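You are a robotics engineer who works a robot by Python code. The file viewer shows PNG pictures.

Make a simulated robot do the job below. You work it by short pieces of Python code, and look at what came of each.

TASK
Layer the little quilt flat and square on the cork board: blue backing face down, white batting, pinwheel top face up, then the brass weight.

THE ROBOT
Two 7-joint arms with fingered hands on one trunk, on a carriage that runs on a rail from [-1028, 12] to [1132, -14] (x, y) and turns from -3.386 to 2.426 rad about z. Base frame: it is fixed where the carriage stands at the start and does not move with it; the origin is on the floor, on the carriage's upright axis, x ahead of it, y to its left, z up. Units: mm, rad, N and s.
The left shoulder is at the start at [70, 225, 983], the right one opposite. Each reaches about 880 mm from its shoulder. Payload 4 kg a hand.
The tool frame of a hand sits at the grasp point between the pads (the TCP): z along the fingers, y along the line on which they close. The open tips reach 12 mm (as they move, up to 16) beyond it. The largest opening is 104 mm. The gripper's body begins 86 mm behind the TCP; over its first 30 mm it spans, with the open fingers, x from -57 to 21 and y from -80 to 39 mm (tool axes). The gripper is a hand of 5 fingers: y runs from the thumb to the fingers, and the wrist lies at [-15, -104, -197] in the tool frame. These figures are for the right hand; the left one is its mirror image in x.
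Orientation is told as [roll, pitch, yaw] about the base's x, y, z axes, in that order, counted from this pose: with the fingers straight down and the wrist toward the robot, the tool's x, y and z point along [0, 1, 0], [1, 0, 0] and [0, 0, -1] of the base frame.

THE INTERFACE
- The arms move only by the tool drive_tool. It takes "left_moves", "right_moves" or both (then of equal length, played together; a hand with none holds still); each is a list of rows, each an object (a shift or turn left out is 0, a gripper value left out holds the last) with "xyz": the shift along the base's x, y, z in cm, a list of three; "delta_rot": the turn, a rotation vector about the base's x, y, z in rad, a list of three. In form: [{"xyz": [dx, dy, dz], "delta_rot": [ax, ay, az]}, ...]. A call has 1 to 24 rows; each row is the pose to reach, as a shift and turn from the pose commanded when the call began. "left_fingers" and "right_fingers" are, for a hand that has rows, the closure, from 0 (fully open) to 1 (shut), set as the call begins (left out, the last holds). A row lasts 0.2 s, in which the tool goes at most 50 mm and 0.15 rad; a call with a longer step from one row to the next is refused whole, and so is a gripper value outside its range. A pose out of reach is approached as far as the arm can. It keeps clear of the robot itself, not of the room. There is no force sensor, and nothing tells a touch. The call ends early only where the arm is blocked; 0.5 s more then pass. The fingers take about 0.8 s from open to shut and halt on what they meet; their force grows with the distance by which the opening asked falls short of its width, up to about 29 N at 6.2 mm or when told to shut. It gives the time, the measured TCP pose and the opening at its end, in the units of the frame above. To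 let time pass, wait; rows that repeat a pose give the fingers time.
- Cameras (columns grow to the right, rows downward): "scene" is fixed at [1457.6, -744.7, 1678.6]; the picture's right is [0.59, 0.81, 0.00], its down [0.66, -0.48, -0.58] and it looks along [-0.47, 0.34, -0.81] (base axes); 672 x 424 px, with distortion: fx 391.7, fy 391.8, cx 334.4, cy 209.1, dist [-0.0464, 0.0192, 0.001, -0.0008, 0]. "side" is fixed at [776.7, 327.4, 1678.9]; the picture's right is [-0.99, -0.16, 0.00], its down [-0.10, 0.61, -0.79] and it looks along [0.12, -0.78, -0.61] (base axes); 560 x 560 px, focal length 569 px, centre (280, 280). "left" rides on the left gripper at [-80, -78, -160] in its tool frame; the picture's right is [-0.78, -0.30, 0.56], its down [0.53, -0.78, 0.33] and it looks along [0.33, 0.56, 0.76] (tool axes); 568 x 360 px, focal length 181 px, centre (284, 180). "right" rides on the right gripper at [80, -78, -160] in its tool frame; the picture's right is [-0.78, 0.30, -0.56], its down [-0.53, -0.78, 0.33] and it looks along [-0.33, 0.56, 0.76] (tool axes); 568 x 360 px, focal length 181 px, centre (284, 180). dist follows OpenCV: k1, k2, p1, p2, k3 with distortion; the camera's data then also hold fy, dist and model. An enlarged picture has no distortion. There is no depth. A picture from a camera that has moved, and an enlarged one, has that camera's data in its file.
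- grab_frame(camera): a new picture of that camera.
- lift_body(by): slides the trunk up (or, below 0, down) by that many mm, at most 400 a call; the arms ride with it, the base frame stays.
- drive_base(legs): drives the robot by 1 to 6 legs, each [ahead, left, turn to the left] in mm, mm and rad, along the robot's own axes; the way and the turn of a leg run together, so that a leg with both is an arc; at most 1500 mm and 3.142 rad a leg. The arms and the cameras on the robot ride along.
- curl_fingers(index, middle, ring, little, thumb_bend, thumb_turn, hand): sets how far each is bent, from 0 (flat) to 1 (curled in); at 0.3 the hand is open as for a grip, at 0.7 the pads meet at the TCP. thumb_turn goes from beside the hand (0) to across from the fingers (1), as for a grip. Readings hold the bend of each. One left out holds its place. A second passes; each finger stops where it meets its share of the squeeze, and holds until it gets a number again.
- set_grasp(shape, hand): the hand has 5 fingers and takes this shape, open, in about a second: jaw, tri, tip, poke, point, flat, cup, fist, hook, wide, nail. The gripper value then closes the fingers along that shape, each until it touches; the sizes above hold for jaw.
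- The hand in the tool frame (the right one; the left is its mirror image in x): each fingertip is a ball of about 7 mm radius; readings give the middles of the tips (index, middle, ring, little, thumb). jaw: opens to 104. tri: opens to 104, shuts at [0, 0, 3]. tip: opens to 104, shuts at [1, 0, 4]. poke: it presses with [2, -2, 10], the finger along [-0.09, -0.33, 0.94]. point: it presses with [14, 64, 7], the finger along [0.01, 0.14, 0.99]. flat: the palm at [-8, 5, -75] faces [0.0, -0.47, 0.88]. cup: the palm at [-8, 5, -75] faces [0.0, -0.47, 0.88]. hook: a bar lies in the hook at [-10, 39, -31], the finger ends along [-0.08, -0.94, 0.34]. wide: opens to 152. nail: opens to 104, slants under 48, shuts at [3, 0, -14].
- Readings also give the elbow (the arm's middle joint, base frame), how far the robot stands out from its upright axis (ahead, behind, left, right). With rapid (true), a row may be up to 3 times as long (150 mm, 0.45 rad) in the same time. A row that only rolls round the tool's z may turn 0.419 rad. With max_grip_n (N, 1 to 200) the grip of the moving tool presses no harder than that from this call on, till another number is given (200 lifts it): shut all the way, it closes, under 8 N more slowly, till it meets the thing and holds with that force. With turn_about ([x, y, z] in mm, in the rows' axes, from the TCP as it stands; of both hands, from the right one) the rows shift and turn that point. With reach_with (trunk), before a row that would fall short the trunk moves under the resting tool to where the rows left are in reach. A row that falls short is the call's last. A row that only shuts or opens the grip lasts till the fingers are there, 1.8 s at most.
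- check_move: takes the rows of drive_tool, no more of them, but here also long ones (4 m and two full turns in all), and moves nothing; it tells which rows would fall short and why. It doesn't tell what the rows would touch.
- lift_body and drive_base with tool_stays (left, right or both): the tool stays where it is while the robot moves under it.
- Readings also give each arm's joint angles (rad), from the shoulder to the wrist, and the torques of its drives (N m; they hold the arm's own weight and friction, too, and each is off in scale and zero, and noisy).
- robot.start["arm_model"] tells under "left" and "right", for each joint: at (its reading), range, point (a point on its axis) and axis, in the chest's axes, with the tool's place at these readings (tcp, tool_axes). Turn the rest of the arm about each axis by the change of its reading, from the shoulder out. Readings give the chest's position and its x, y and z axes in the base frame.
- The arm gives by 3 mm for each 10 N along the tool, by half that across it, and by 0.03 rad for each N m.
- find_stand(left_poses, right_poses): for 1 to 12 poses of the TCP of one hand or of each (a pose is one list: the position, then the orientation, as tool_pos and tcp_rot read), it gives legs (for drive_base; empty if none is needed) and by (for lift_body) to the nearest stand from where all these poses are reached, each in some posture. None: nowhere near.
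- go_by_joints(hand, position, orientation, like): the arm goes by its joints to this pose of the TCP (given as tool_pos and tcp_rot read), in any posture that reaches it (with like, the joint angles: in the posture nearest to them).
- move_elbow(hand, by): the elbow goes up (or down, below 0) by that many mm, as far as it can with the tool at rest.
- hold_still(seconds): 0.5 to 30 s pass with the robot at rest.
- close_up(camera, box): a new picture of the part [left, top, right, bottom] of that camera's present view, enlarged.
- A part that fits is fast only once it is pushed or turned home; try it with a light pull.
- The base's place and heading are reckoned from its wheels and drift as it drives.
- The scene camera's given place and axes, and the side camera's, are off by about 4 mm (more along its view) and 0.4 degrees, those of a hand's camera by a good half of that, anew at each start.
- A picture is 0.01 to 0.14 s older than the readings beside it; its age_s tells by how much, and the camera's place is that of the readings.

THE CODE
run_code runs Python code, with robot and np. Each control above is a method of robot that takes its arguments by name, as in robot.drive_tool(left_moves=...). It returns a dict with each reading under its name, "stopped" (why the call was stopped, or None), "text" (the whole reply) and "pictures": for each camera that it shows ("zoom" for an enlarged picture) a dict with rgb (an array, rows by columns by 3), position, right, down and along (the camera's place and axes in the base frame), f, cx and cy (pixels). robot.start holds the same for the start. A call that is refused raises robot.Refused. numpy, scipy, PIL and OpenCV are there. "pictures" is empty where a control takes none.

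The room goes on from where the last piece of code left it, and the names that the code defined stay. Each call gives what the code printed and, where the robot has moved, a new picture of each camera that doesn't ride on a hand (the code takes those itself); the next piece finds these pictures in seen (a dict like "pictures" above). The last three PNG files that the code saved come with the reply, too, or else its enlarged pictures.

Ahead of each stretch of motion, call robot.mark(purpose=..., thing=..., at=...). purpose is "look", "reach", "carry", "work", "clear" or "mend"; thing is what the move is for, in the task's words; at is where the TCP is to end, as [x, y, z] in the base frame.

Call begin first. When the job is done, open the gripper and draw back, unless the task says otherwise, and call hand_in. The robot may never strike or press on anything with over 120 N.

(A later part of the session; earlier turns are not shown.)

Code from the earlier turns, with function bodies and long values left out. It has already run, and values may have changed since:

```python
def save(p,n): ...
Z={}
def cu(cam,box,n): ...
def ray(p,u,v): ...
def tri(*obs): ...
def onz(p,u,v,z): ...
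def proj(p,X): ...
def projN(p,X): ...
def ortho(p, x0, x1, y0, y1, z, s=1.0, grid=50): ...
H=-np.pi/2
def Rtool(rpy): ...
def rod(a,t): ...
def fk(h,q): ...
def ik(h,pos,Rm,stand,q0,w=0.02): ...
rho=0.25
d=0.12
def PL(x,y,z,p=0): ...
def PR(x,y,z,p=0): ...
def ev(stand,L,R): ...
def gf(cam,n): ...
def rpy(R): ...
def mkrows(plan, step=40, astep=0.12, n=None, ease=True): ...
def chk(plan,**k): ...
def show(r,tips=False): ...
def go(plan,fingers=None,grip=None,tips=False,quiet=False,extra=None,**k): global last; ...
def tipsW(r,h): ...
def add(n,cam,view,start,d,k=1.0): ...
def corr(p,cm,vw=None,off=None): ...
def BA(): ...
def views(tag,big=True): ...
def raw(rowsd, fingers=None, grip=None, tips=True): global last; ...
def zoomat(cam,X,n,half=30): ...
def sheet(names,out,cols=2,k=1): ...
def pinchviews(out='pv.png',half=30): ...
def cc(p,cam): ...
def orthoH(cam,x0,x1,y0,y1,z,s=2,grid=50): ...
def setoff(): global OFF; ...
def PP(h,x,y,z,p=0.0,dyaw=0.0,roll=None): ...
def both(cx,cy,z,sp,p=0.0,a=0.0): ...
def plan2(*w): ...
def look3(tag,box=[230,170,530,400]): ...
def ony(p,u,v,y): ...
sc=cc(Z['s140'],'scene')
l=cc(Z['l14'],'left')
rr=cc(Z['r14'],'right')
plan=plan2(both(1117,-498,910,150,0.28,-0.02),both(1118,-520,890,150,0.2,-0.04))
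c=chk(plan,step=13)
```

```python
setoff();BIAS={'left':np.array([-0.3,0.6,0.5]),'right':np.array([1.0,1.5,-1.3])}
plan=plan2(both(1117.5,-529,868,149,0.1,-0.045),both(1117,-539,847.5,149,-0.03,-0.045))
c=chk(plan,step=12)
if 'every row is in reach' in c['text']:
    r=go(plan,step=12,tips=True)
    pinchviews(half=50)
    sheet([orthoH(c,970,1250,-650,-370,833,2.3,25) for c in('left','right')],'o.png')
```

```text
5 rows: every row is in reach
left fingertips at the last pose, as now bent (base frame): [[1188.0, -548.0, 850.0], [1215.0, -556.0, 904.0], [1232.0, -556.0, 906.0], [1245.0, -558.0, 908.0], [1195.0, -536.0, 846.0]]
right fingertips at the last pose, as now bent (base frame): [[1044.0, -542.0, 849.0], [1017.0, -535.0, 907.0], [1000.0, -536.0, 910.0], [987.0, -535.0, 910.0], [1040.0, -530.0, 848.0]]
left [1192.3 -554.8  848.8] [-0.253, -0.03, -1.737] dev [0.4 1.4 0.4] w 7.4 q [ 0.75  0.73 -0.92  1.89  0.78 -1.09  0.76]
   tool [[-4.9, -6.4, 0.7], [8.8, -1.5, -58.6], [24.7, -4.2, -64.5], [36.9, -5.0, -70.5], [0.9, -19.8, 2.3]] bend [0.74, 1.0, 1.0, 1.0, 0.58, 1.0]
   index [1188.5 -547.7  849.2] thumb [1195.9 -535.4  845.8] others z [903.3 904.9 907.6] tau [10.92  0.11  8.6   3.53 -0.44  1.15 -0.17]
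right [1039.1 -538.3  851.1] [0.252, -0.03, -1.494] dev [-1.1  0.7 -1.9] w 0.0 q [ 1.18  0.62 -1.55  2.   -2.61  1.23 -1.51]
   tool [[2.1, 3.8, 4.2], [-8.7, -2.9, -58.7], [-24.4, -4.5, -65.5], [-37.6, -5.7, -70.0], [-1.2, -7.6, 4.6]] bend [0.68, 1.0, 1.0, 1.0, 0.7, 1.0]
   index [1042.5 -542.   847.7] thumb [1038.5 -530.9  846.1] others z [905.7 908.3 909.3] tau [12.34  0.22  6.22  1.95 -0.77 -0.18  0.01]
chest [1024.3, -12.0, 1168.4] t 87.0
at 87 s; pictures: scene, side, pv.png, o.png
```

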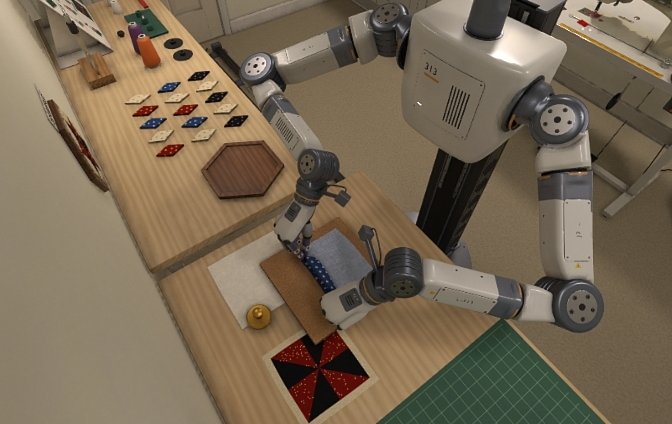

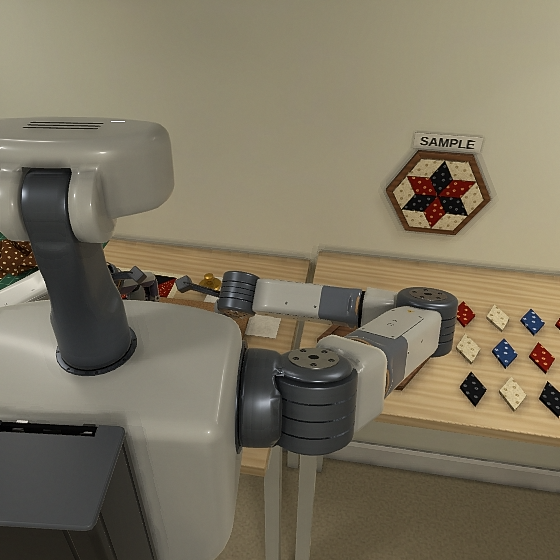

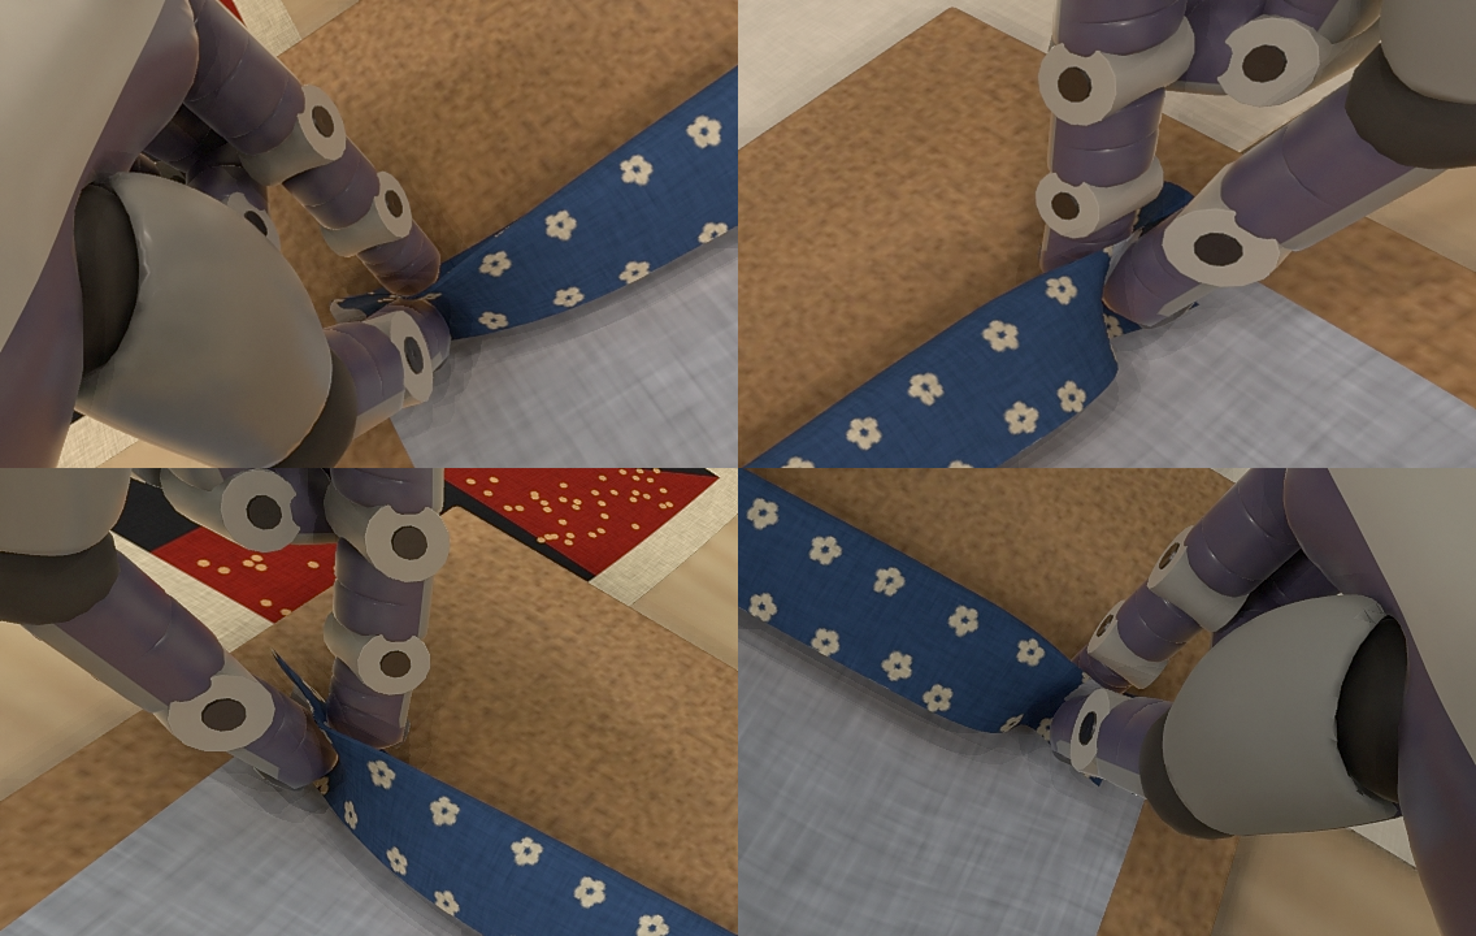

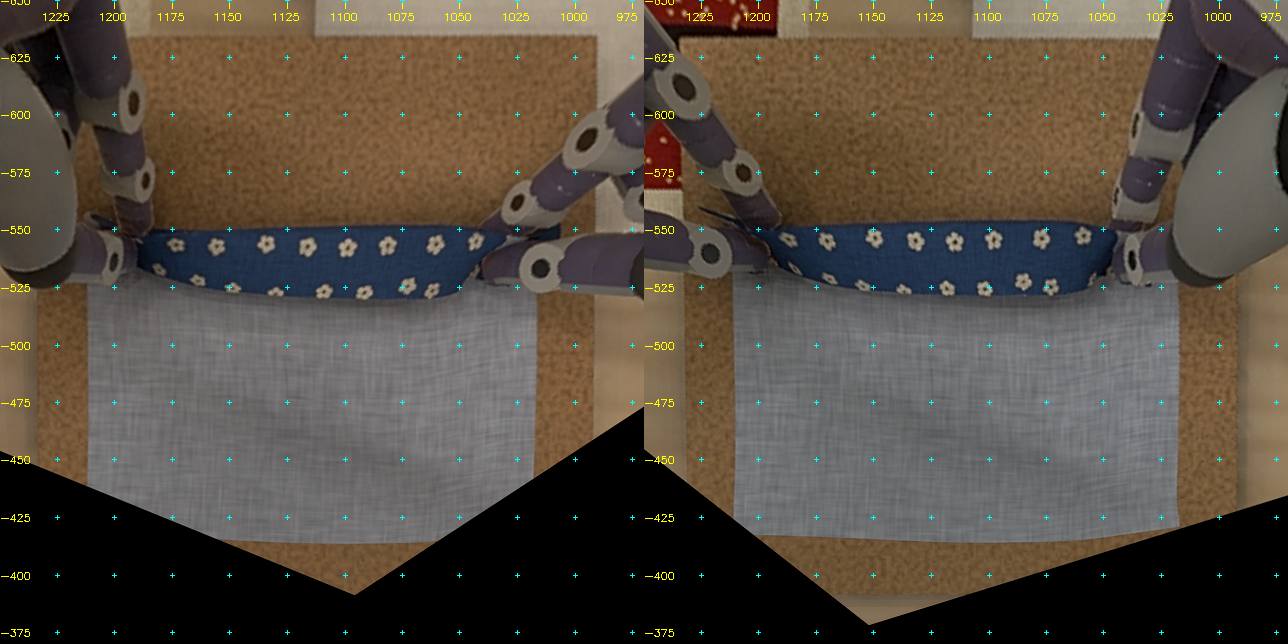

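```python
robot.mark(purpose='work',thing='blue backing',at=[1116,-590,851])
def TL(x,y,z,p=0.0,dy=0.0): return [x,y,z,-rho,p,H-d+dy]
def TR(x,y,z,p=0.0,dy=0.0): return [x,y,z,rho,p,H+d+dy]
r=raw({'left':[TL(1190,-565,849,-0.03,-0.03),TL(1189,-577,849.5,-0.03,-0.02),TL(1188,-586,849.5,-0.03,-0.01),TL(1188,-591,849.5,-0.03)],
       'right':[TR(1041,-555,852,-0.03,-0.03),TR(1042,-571,852,-0.03,-0.02),TR(1042.5,-583,852,-0.03,-0.01),TR(1043,-590,852,-0.03)]},fingers={'left':0.52,'right':0.52})
pinchviews(half=60)
```

```text
left [1186.6 -591.4  850.7] [-0.248, -0.029, -1.691] dev [-1.4 -0.4  1.2] w 49.3 q [ 0.8   0.65 -0.93  1.76  0.76 -1.1   0.75]
   tool [[-0.4, 32.7, 3.8], [9.1, -3.7, -46.5], [25.0, -6.8, -53.9], [37.7, -8.7, -61.1], [-0.2, -33.2, 2.9]] bend [0.5, 0.93, 0.95, 0.96, 0.51, 1.0]
   index [1181.4 -623.8  848.1] thumb [1189.7 -558.4  847. ] others z [893.4 896.6 900.4] tau [11.96 -0.68  8.21  3.69 -0.41  1.12 -0.2 ]
right [1042.7 -589.6  853.3] [0.255, -0.03, -1.447] dev [-0.3  0.4  1.3] w 50.3 q [ 1.22  0.6  -1.54  1.82 -2.51  1.08 -1.67]
   tool [[-0.1, 31.9, 3.4], [-9.2, -3.9, -46.9], [-24.6, -7.4, -55.9], [-35.7, -8.1, -61.9], [-0.2, -33.3, 2.4]] bend [0.51, 0.93, 0.95, 0.96, 0.51, 1.0]
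   index [1047.4 -621.2  850.9] thumb [1039.  -556.6  849.9] others z [896.2 900.9 903.9] tau [13.7   1.2   6.84  2.13 -0.75 -0.24  0.04]
chest [1024.3, -11.9, 1168.4] t 88.4
at 89 s; pictures: scene, side, pv.png
```

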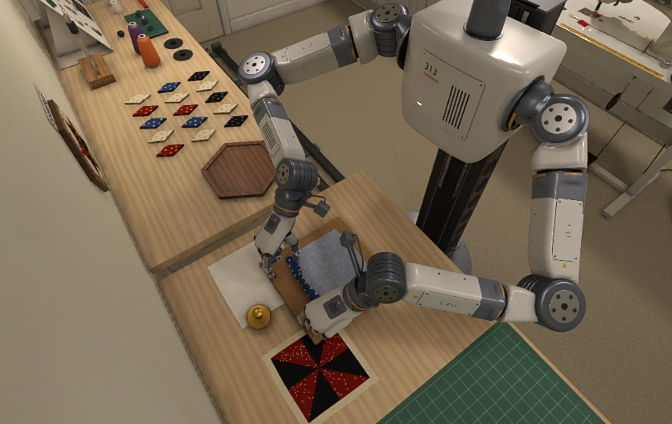

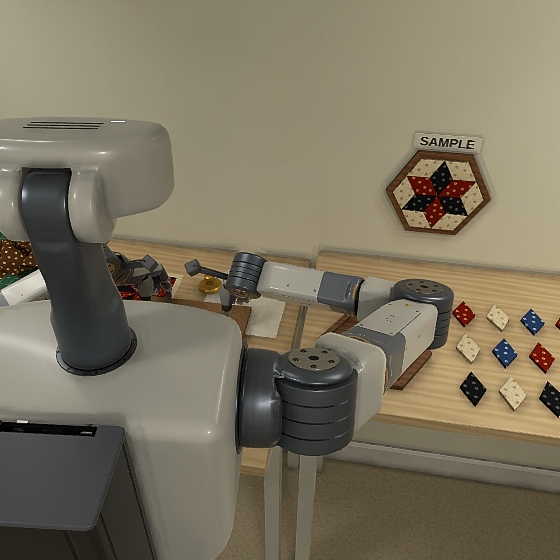

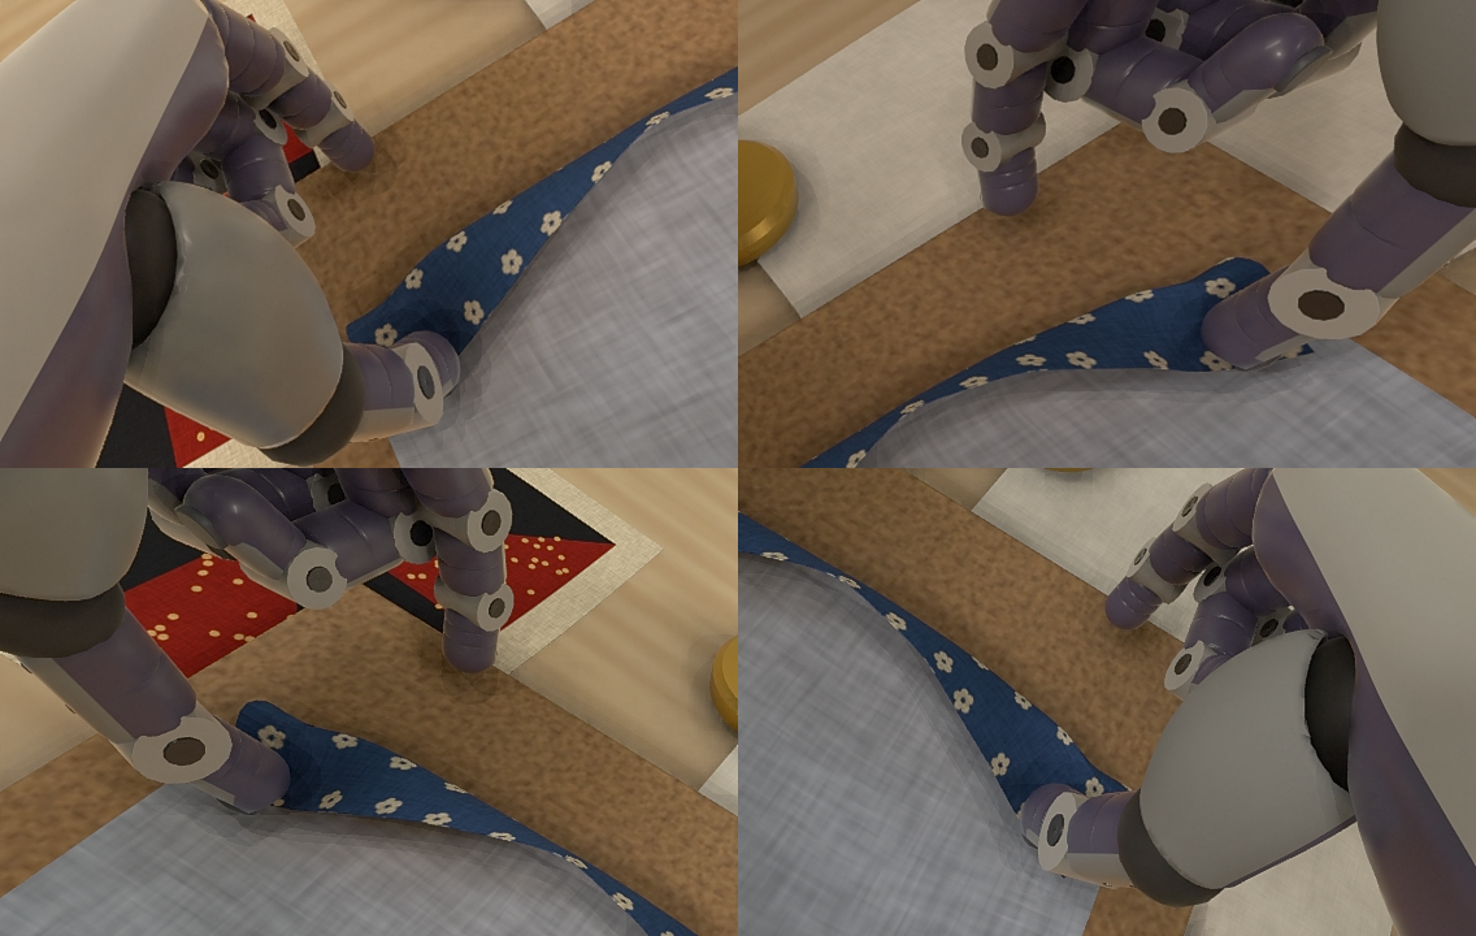

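```python
robot.mark(purpose='clear',thing='blue backing',at=[1116,-615,915])
plan={'left':[TL(1188,-604,849.5,-0.03),TL(1188,-611,858,-0.03),TL(1186,-614,912,0.0)],'right':[TR(1043,-604,850.5,-0.03),TR(1043,-611,859,-0.03),TR(1036,-616,913,0.0)]}
r=go(plan,step=14)
cu('left',[280,100,540,360],'l16');cu('right',[40,90,330,360],'r16');sheet(['l16','r16'],'v.png',k=1.3)
cu('scene',[230,190,430,360],'s16')
```

```text
left [1186.1 -612.8  912.4] [-0.253, 0.003, -1.688] dev [0.1 1.2 0.4] w 49.5 q [ 0.94  0.6  -0.89  1.71  0.87 -1.24  0.72]
right [1036.7 -614.7  910.5] [0.25, -0.004, -1.447] dev [ 0.7  1.3 -2.5] w 50.3 q [ 1.34  0.6  -1.48  1.78 -2.32  1.12 -1.78]
chest [1024.2, -12.2, 1168.4] t 90.7
at 91 s; pictures: scene, side, r16.png, v.png, s16.png
```

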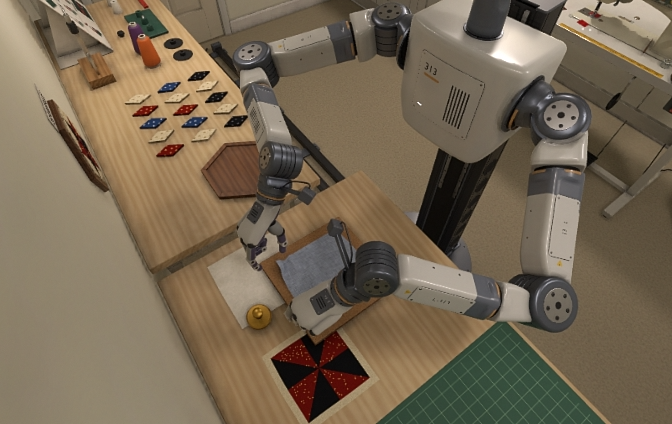

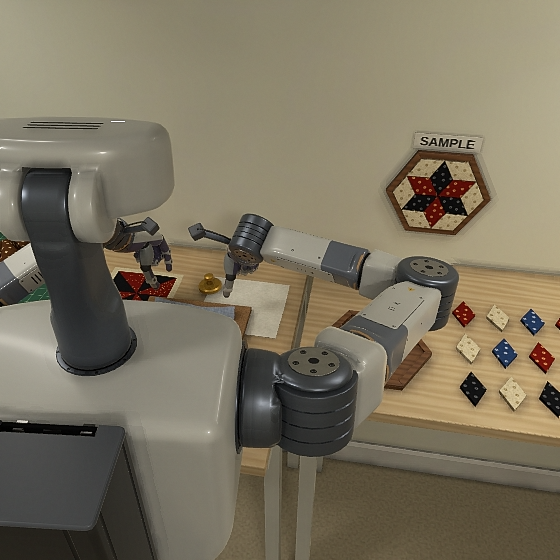

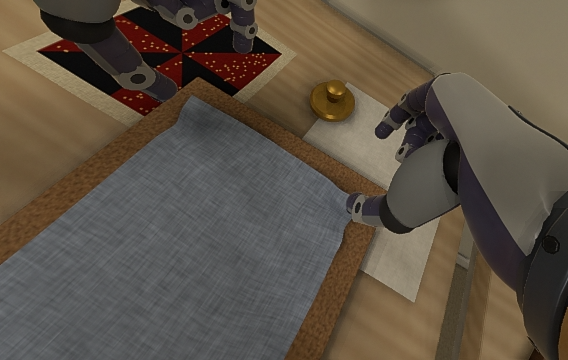

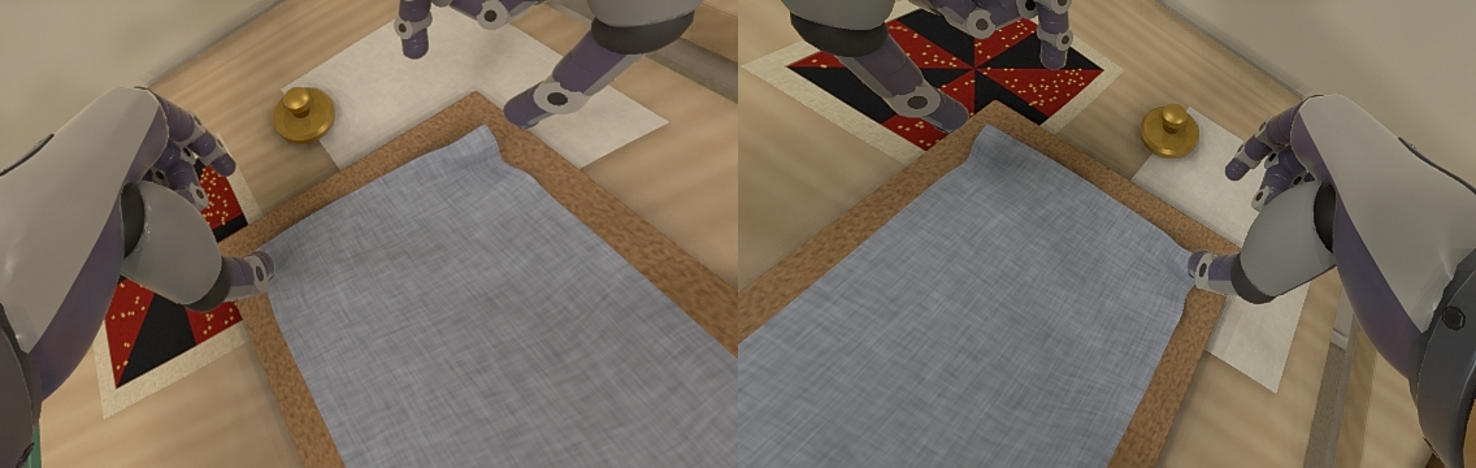

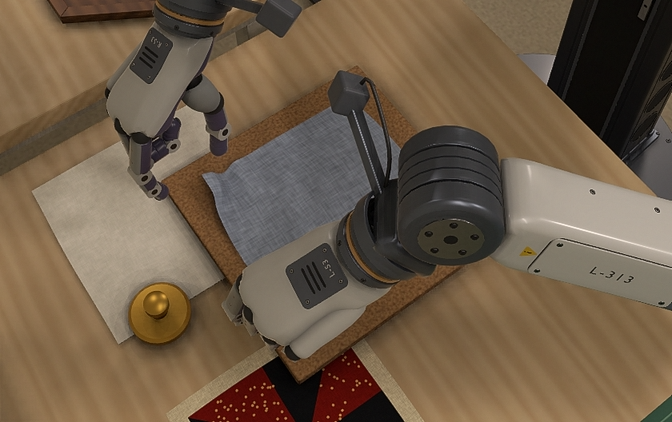

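```python
zoomat('left',[1020,-605,838],'q1',32);zoomat('right',[1205,-605,838],'q2',32);zoomat('scene',[1030,-590,838],'q3',35);zoomat('side',[1060,-600,838],'q4',47)
sheet(['q1','q2','q3','q4'],'v.png',k=1.1)
sheet([orthoH(c,970,1250,-650,-370,834,2.3,25) for c in('left','right')],'o.png')
```

```text
at 91 s; pictures: q4.png, v.png, o.png
```

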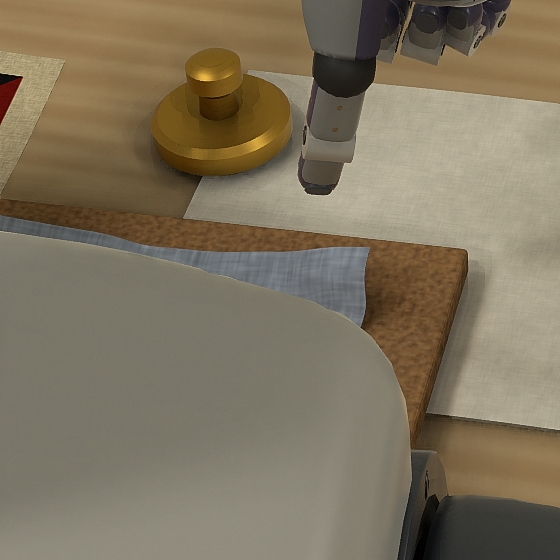

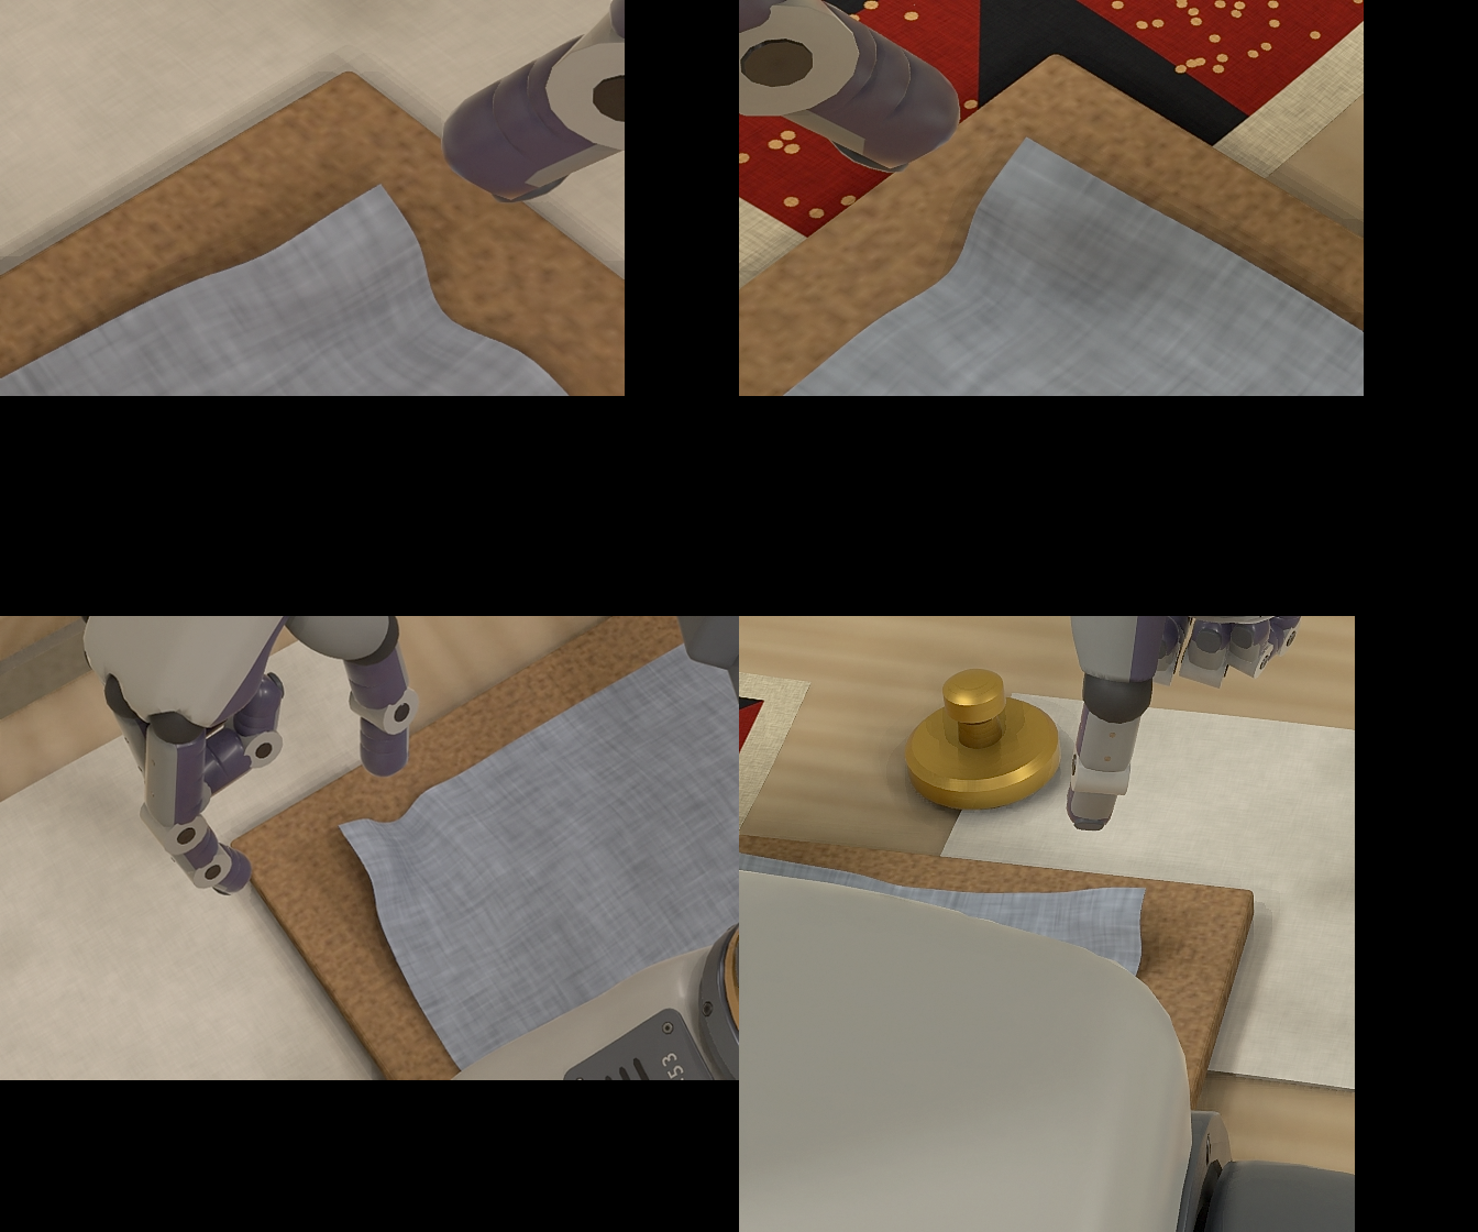

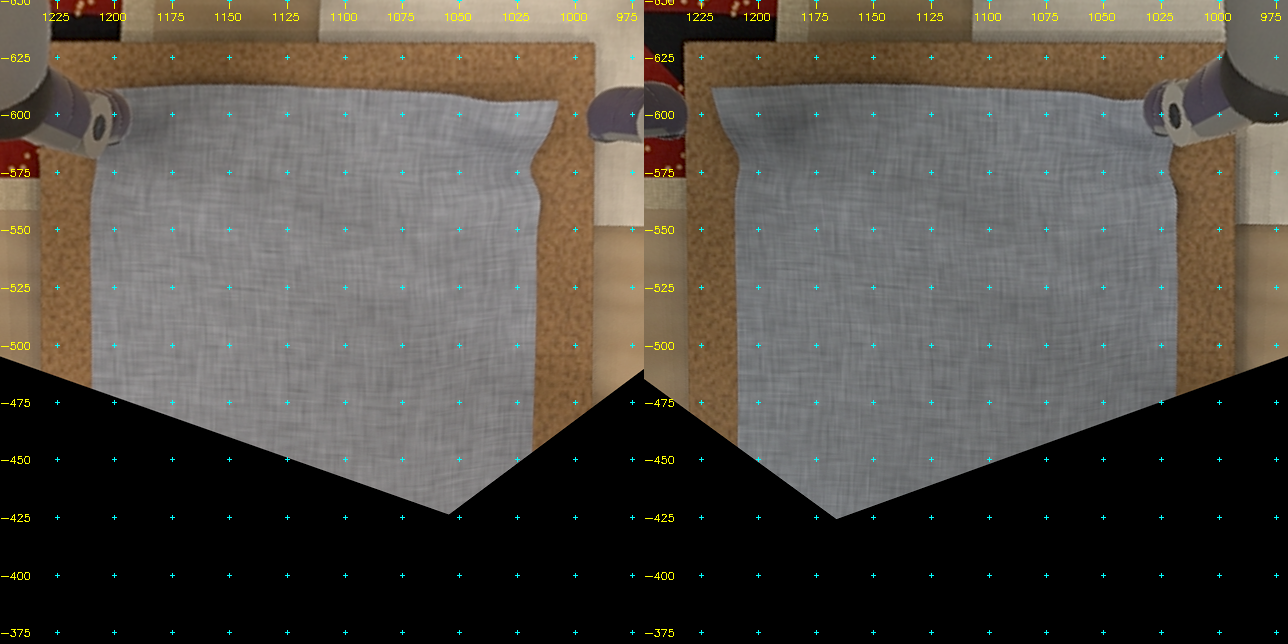

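```python
q1,q2,q3,q4=cc(Z['q1'],'left'),cc(Z['q2'],'right'),cc(Z['q3'],'scene'),cc(Z['q4'],'side')
print('FR corner',tri((q1,381/1.1,184/1.1),(q3,339/1.1,(826-616)/1.1),(q4,369,247)))
print('board FR',tri((q1,349/1.1,71/1.1),(q4,467,251)))
l16,r16,s16=cc(Z['l16'],'left'),cc(Z['r16'],'right'),cc(Z['s16'],'scene')
print('knob top',tri((q4,213,65),(l16,295/1.3,97/1.3),(r16,(1175-738)/1.3,114/1.3),(s16,156,303)))
zoomat('left',[1107,-696,845],'w1',30);zoomat('right',[1107,-696,845],'w2',30);sheet(['w1','w2'],'v.png',k=1.3)
```

```text
FR corner (array([1022.3, -598.7,  859.3]), [0.0, 1.0, 0.9])
board FR (array([ 992.9, -630. ,  834.8]), [0.6, 0.6])
knob top (array([1107.7, -697.4,  858.8]), [0.7, 1.4, 0.7, 1.1])
at 91 s; pictures: w1.png, w2.png, v.png
```

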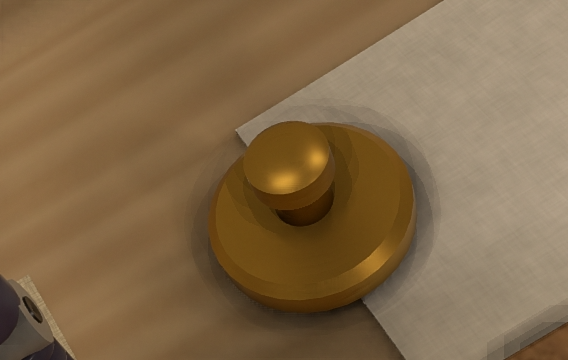

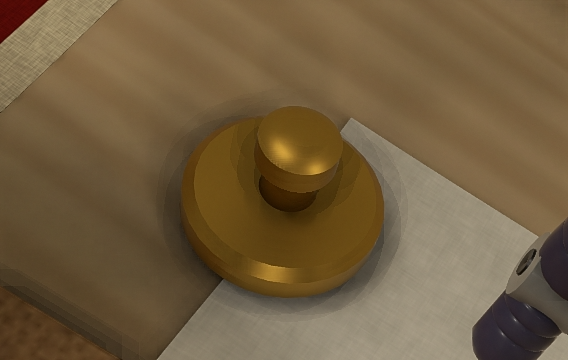

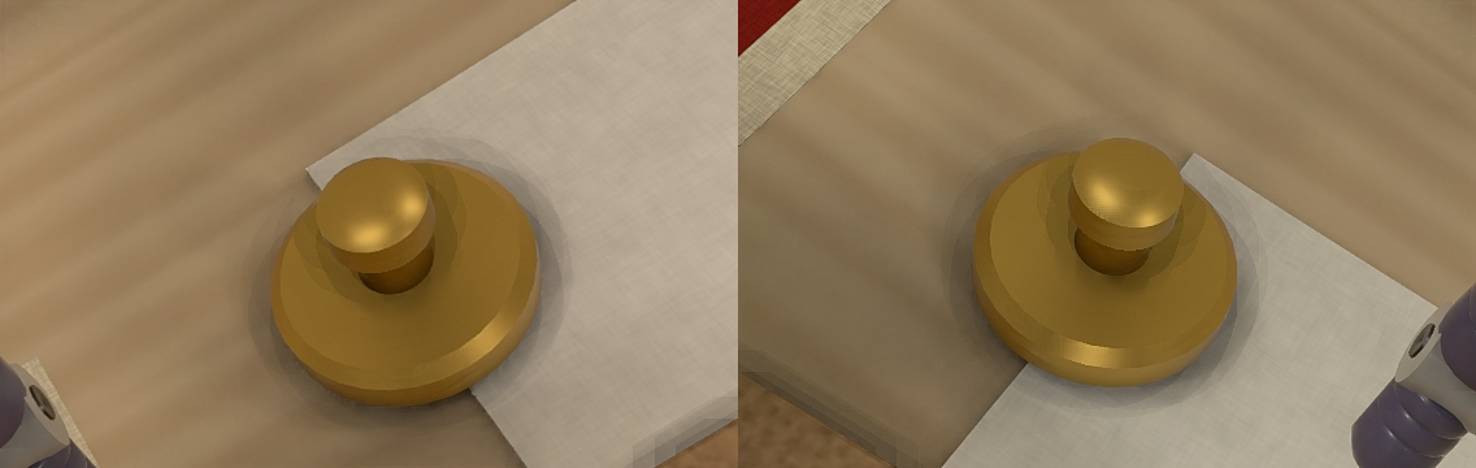

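```python
r=robot.hold_still(seconds=6);last=r
zoomat('left',[1020,-605,838],'q1b',32);zoomat('right',[1205,-605,838],'q2b',32)
sheet(['q1','q2','q1b','q2b'],'v.png',k=1.1)
```

```text
at 97 s; pictures: scene, side, q1b.png, q2b.png, v.png
```

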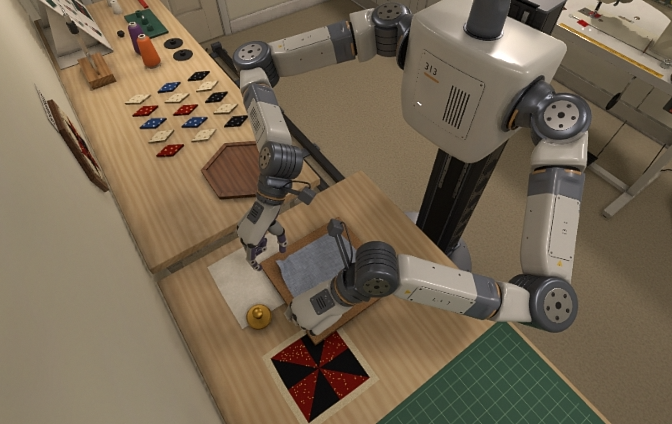

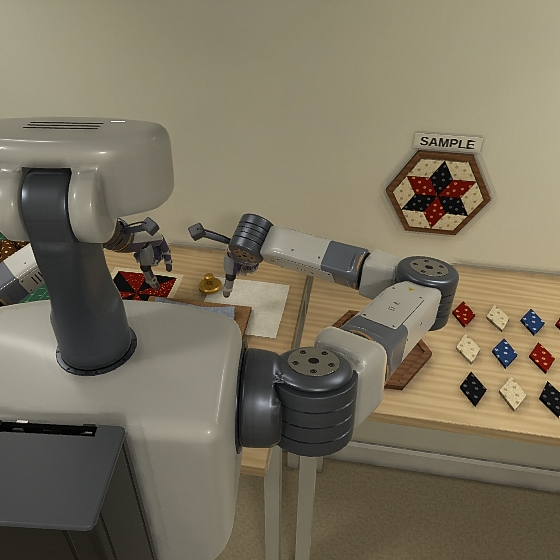

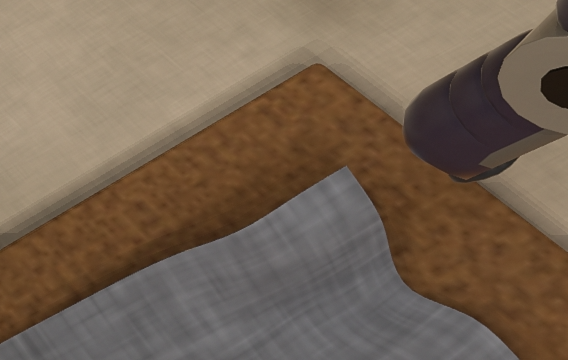

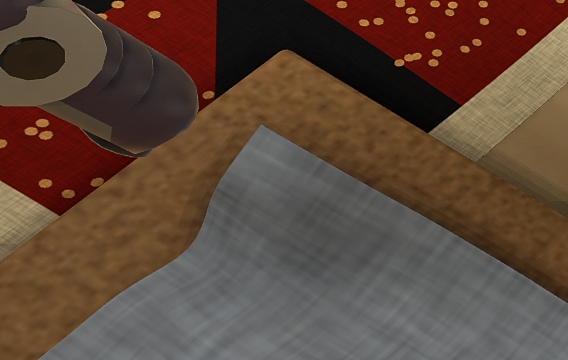

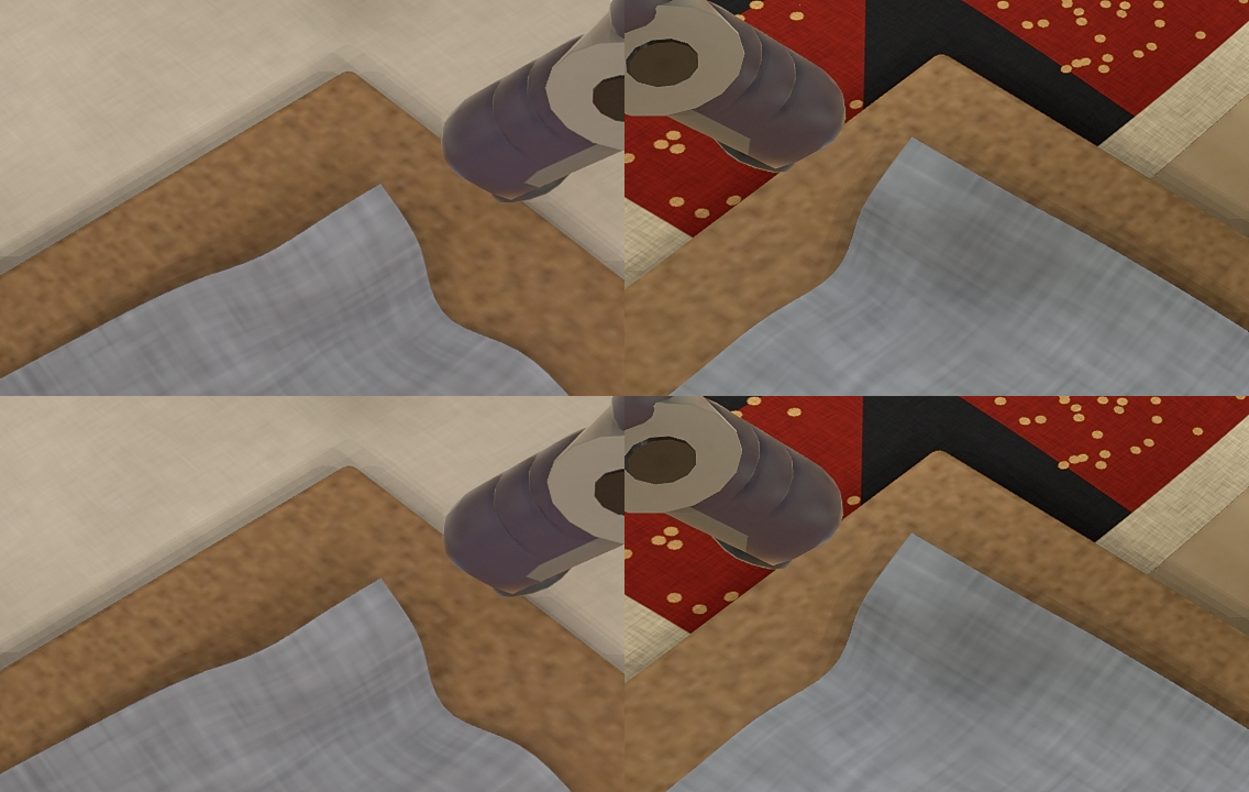

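```python
robot.mark(purpose='work',thing='blue backing',at=[1114,-590,843])
plan={'left':[TL(1194,-580,880,-0.02),TL(1196,-579,862,-0.02),TL(1196,-586,850,-0.02),TL(1196,-591,842.3,-0.02)],
      'right':[TR(1033,-578,881,-0.02),TR(1031,-577,863,-0.02),TR(1031,-584,852,-0.02),TR(1031,-589,844.3,-0.02)]}
r=go(plan,step=13,fingers={'left':0.92,'right':0.92},tips=True)
pinchviews(half=50)
```

```text
left [1196.  -590.2  845.9] [-0.251, -0.018, -1.688] dev [0.  0.8 3.6] w 7.6 q [ 0.79  0.66 -0.92  1.75  0.78 -1.09  0.74]
   tool [[-1.6, 11.5, 4.0], [9.1, -3.7, -46.5], [24.7, -6.6, -55.6], [36.0, -8.4, -62.4], [0.3, -13.2, 3.3]] bend [0.65, 0.93, 0.95, 0.96, 0.67, 1.0]
   index [1192.1 -601.4  842.6] thumb [1197.  -577.1  842.4] others z [888.6 893.5 897.2] tau [11.1  -0.27  7.32  2.41 -0.32  0.87 -0.27]
right [1030.5 -588.4  846.9] [0.253, -0.019, -1.447] dev [-0.5  0.6  2.6] w 8.2 q [ 1.22  0.63 -1.54  1.83 -2.5   1.06 -1.68]
   tool [[0.3, 10.9, 3.9], [-9.2, -3.9, -46.9], [-25.0, -7.2, -54.2], [-35.7, -7.7, -60.9], [0.4, -12.3, 3.0]] bend [0.66, 0.93, 0.95, 0.96, 0.66, 1.0]
   index [1033.1 -599.1  843.4] thumb [1030.1 -576.1  843.9] others z [889.9 893.  896.8] tau [12.27  1.75  4.97  0.87 -0.56  0.16 -0.07]
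chest [1025.1, -11.4, 1169.9] t 99.0
at 99 s; pictures: scene, side, pv.png
```

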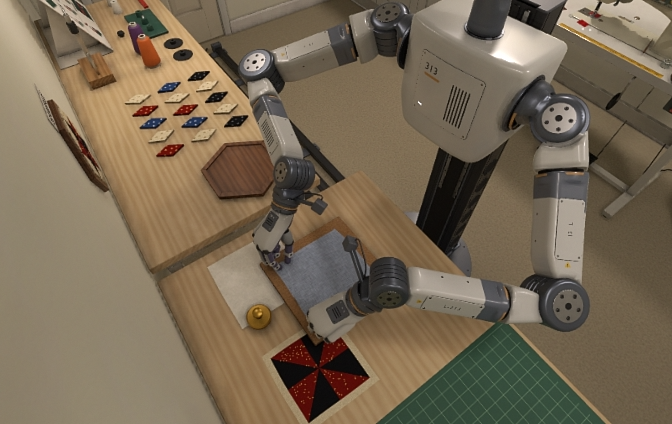

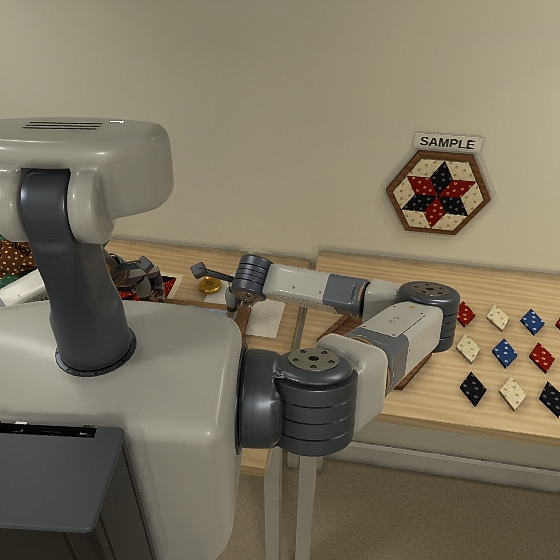

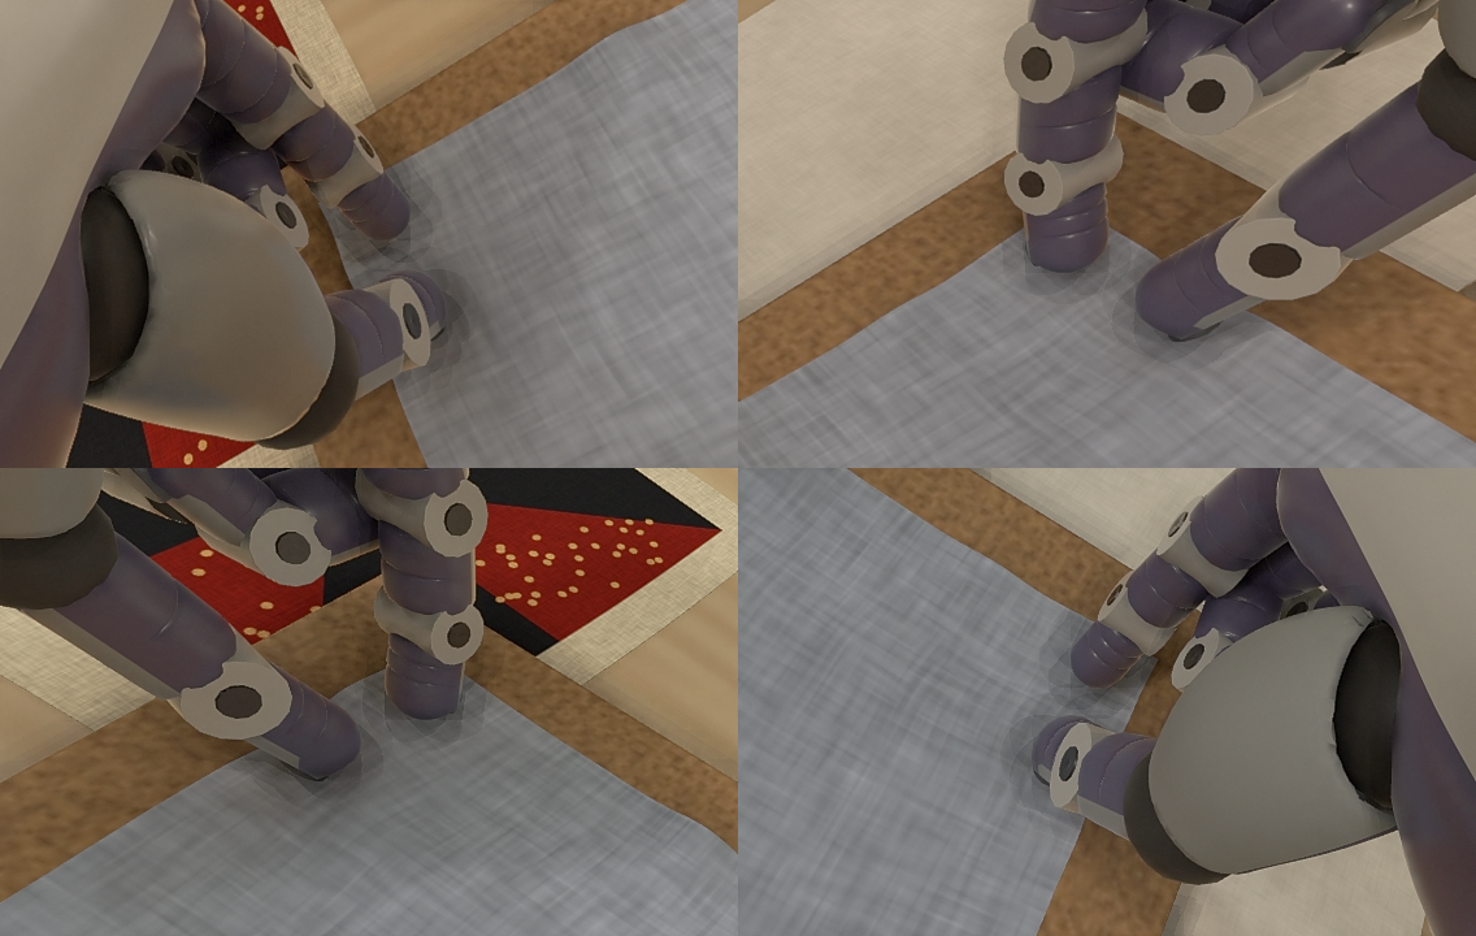

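```python
r=robot.hold_still(seconds=1.5)
robot.mark(purpose='clear',thing='blue backing',at=[1110,-612,905])
plan={'left':[TL(1196,-591,865,-0.02),TL(1186,-610,905,0.0)],'right':[TR(1031,-589,866,-0.02),TR(1026,-610,906,0.0)]}
r=go(plan,step=20)
zoomat('left',[1020,-605,838],'q1c',40);zoomat('right',[1205,-605,838],'q2c',40);zoomat('scene',[1030,-590,838],'q3c',35)
sheet(['q1c','q2c','q3c'],'v.png',k=1.1)
sheet([orthoH(c,970,1250,-650,-370,835,2.3,25) for c in('left','right')],'o.png')
```

```text
left [1185.7 -611.2  905.5] [-0.247, -0.004, -1.687] dev [-0.3 -1.2  0.5] w 7.3 q [ 0.92  0.6  -0.89  1.72  0.85 -1.23  0.73]
right [1025.8 -609.7  906. ] [0.25, -0.001, -1.448] dev [-0.2  0.3  0. ] w 7.2 q [ 1.33  0.63 -1.49  1.81 -2.33  1.12 -1.78]
chest [1024.4, -12.2, 1168.9] t 102.3
at 102 s; pictures: scene, side, q3c.png, v.png, o.png
```

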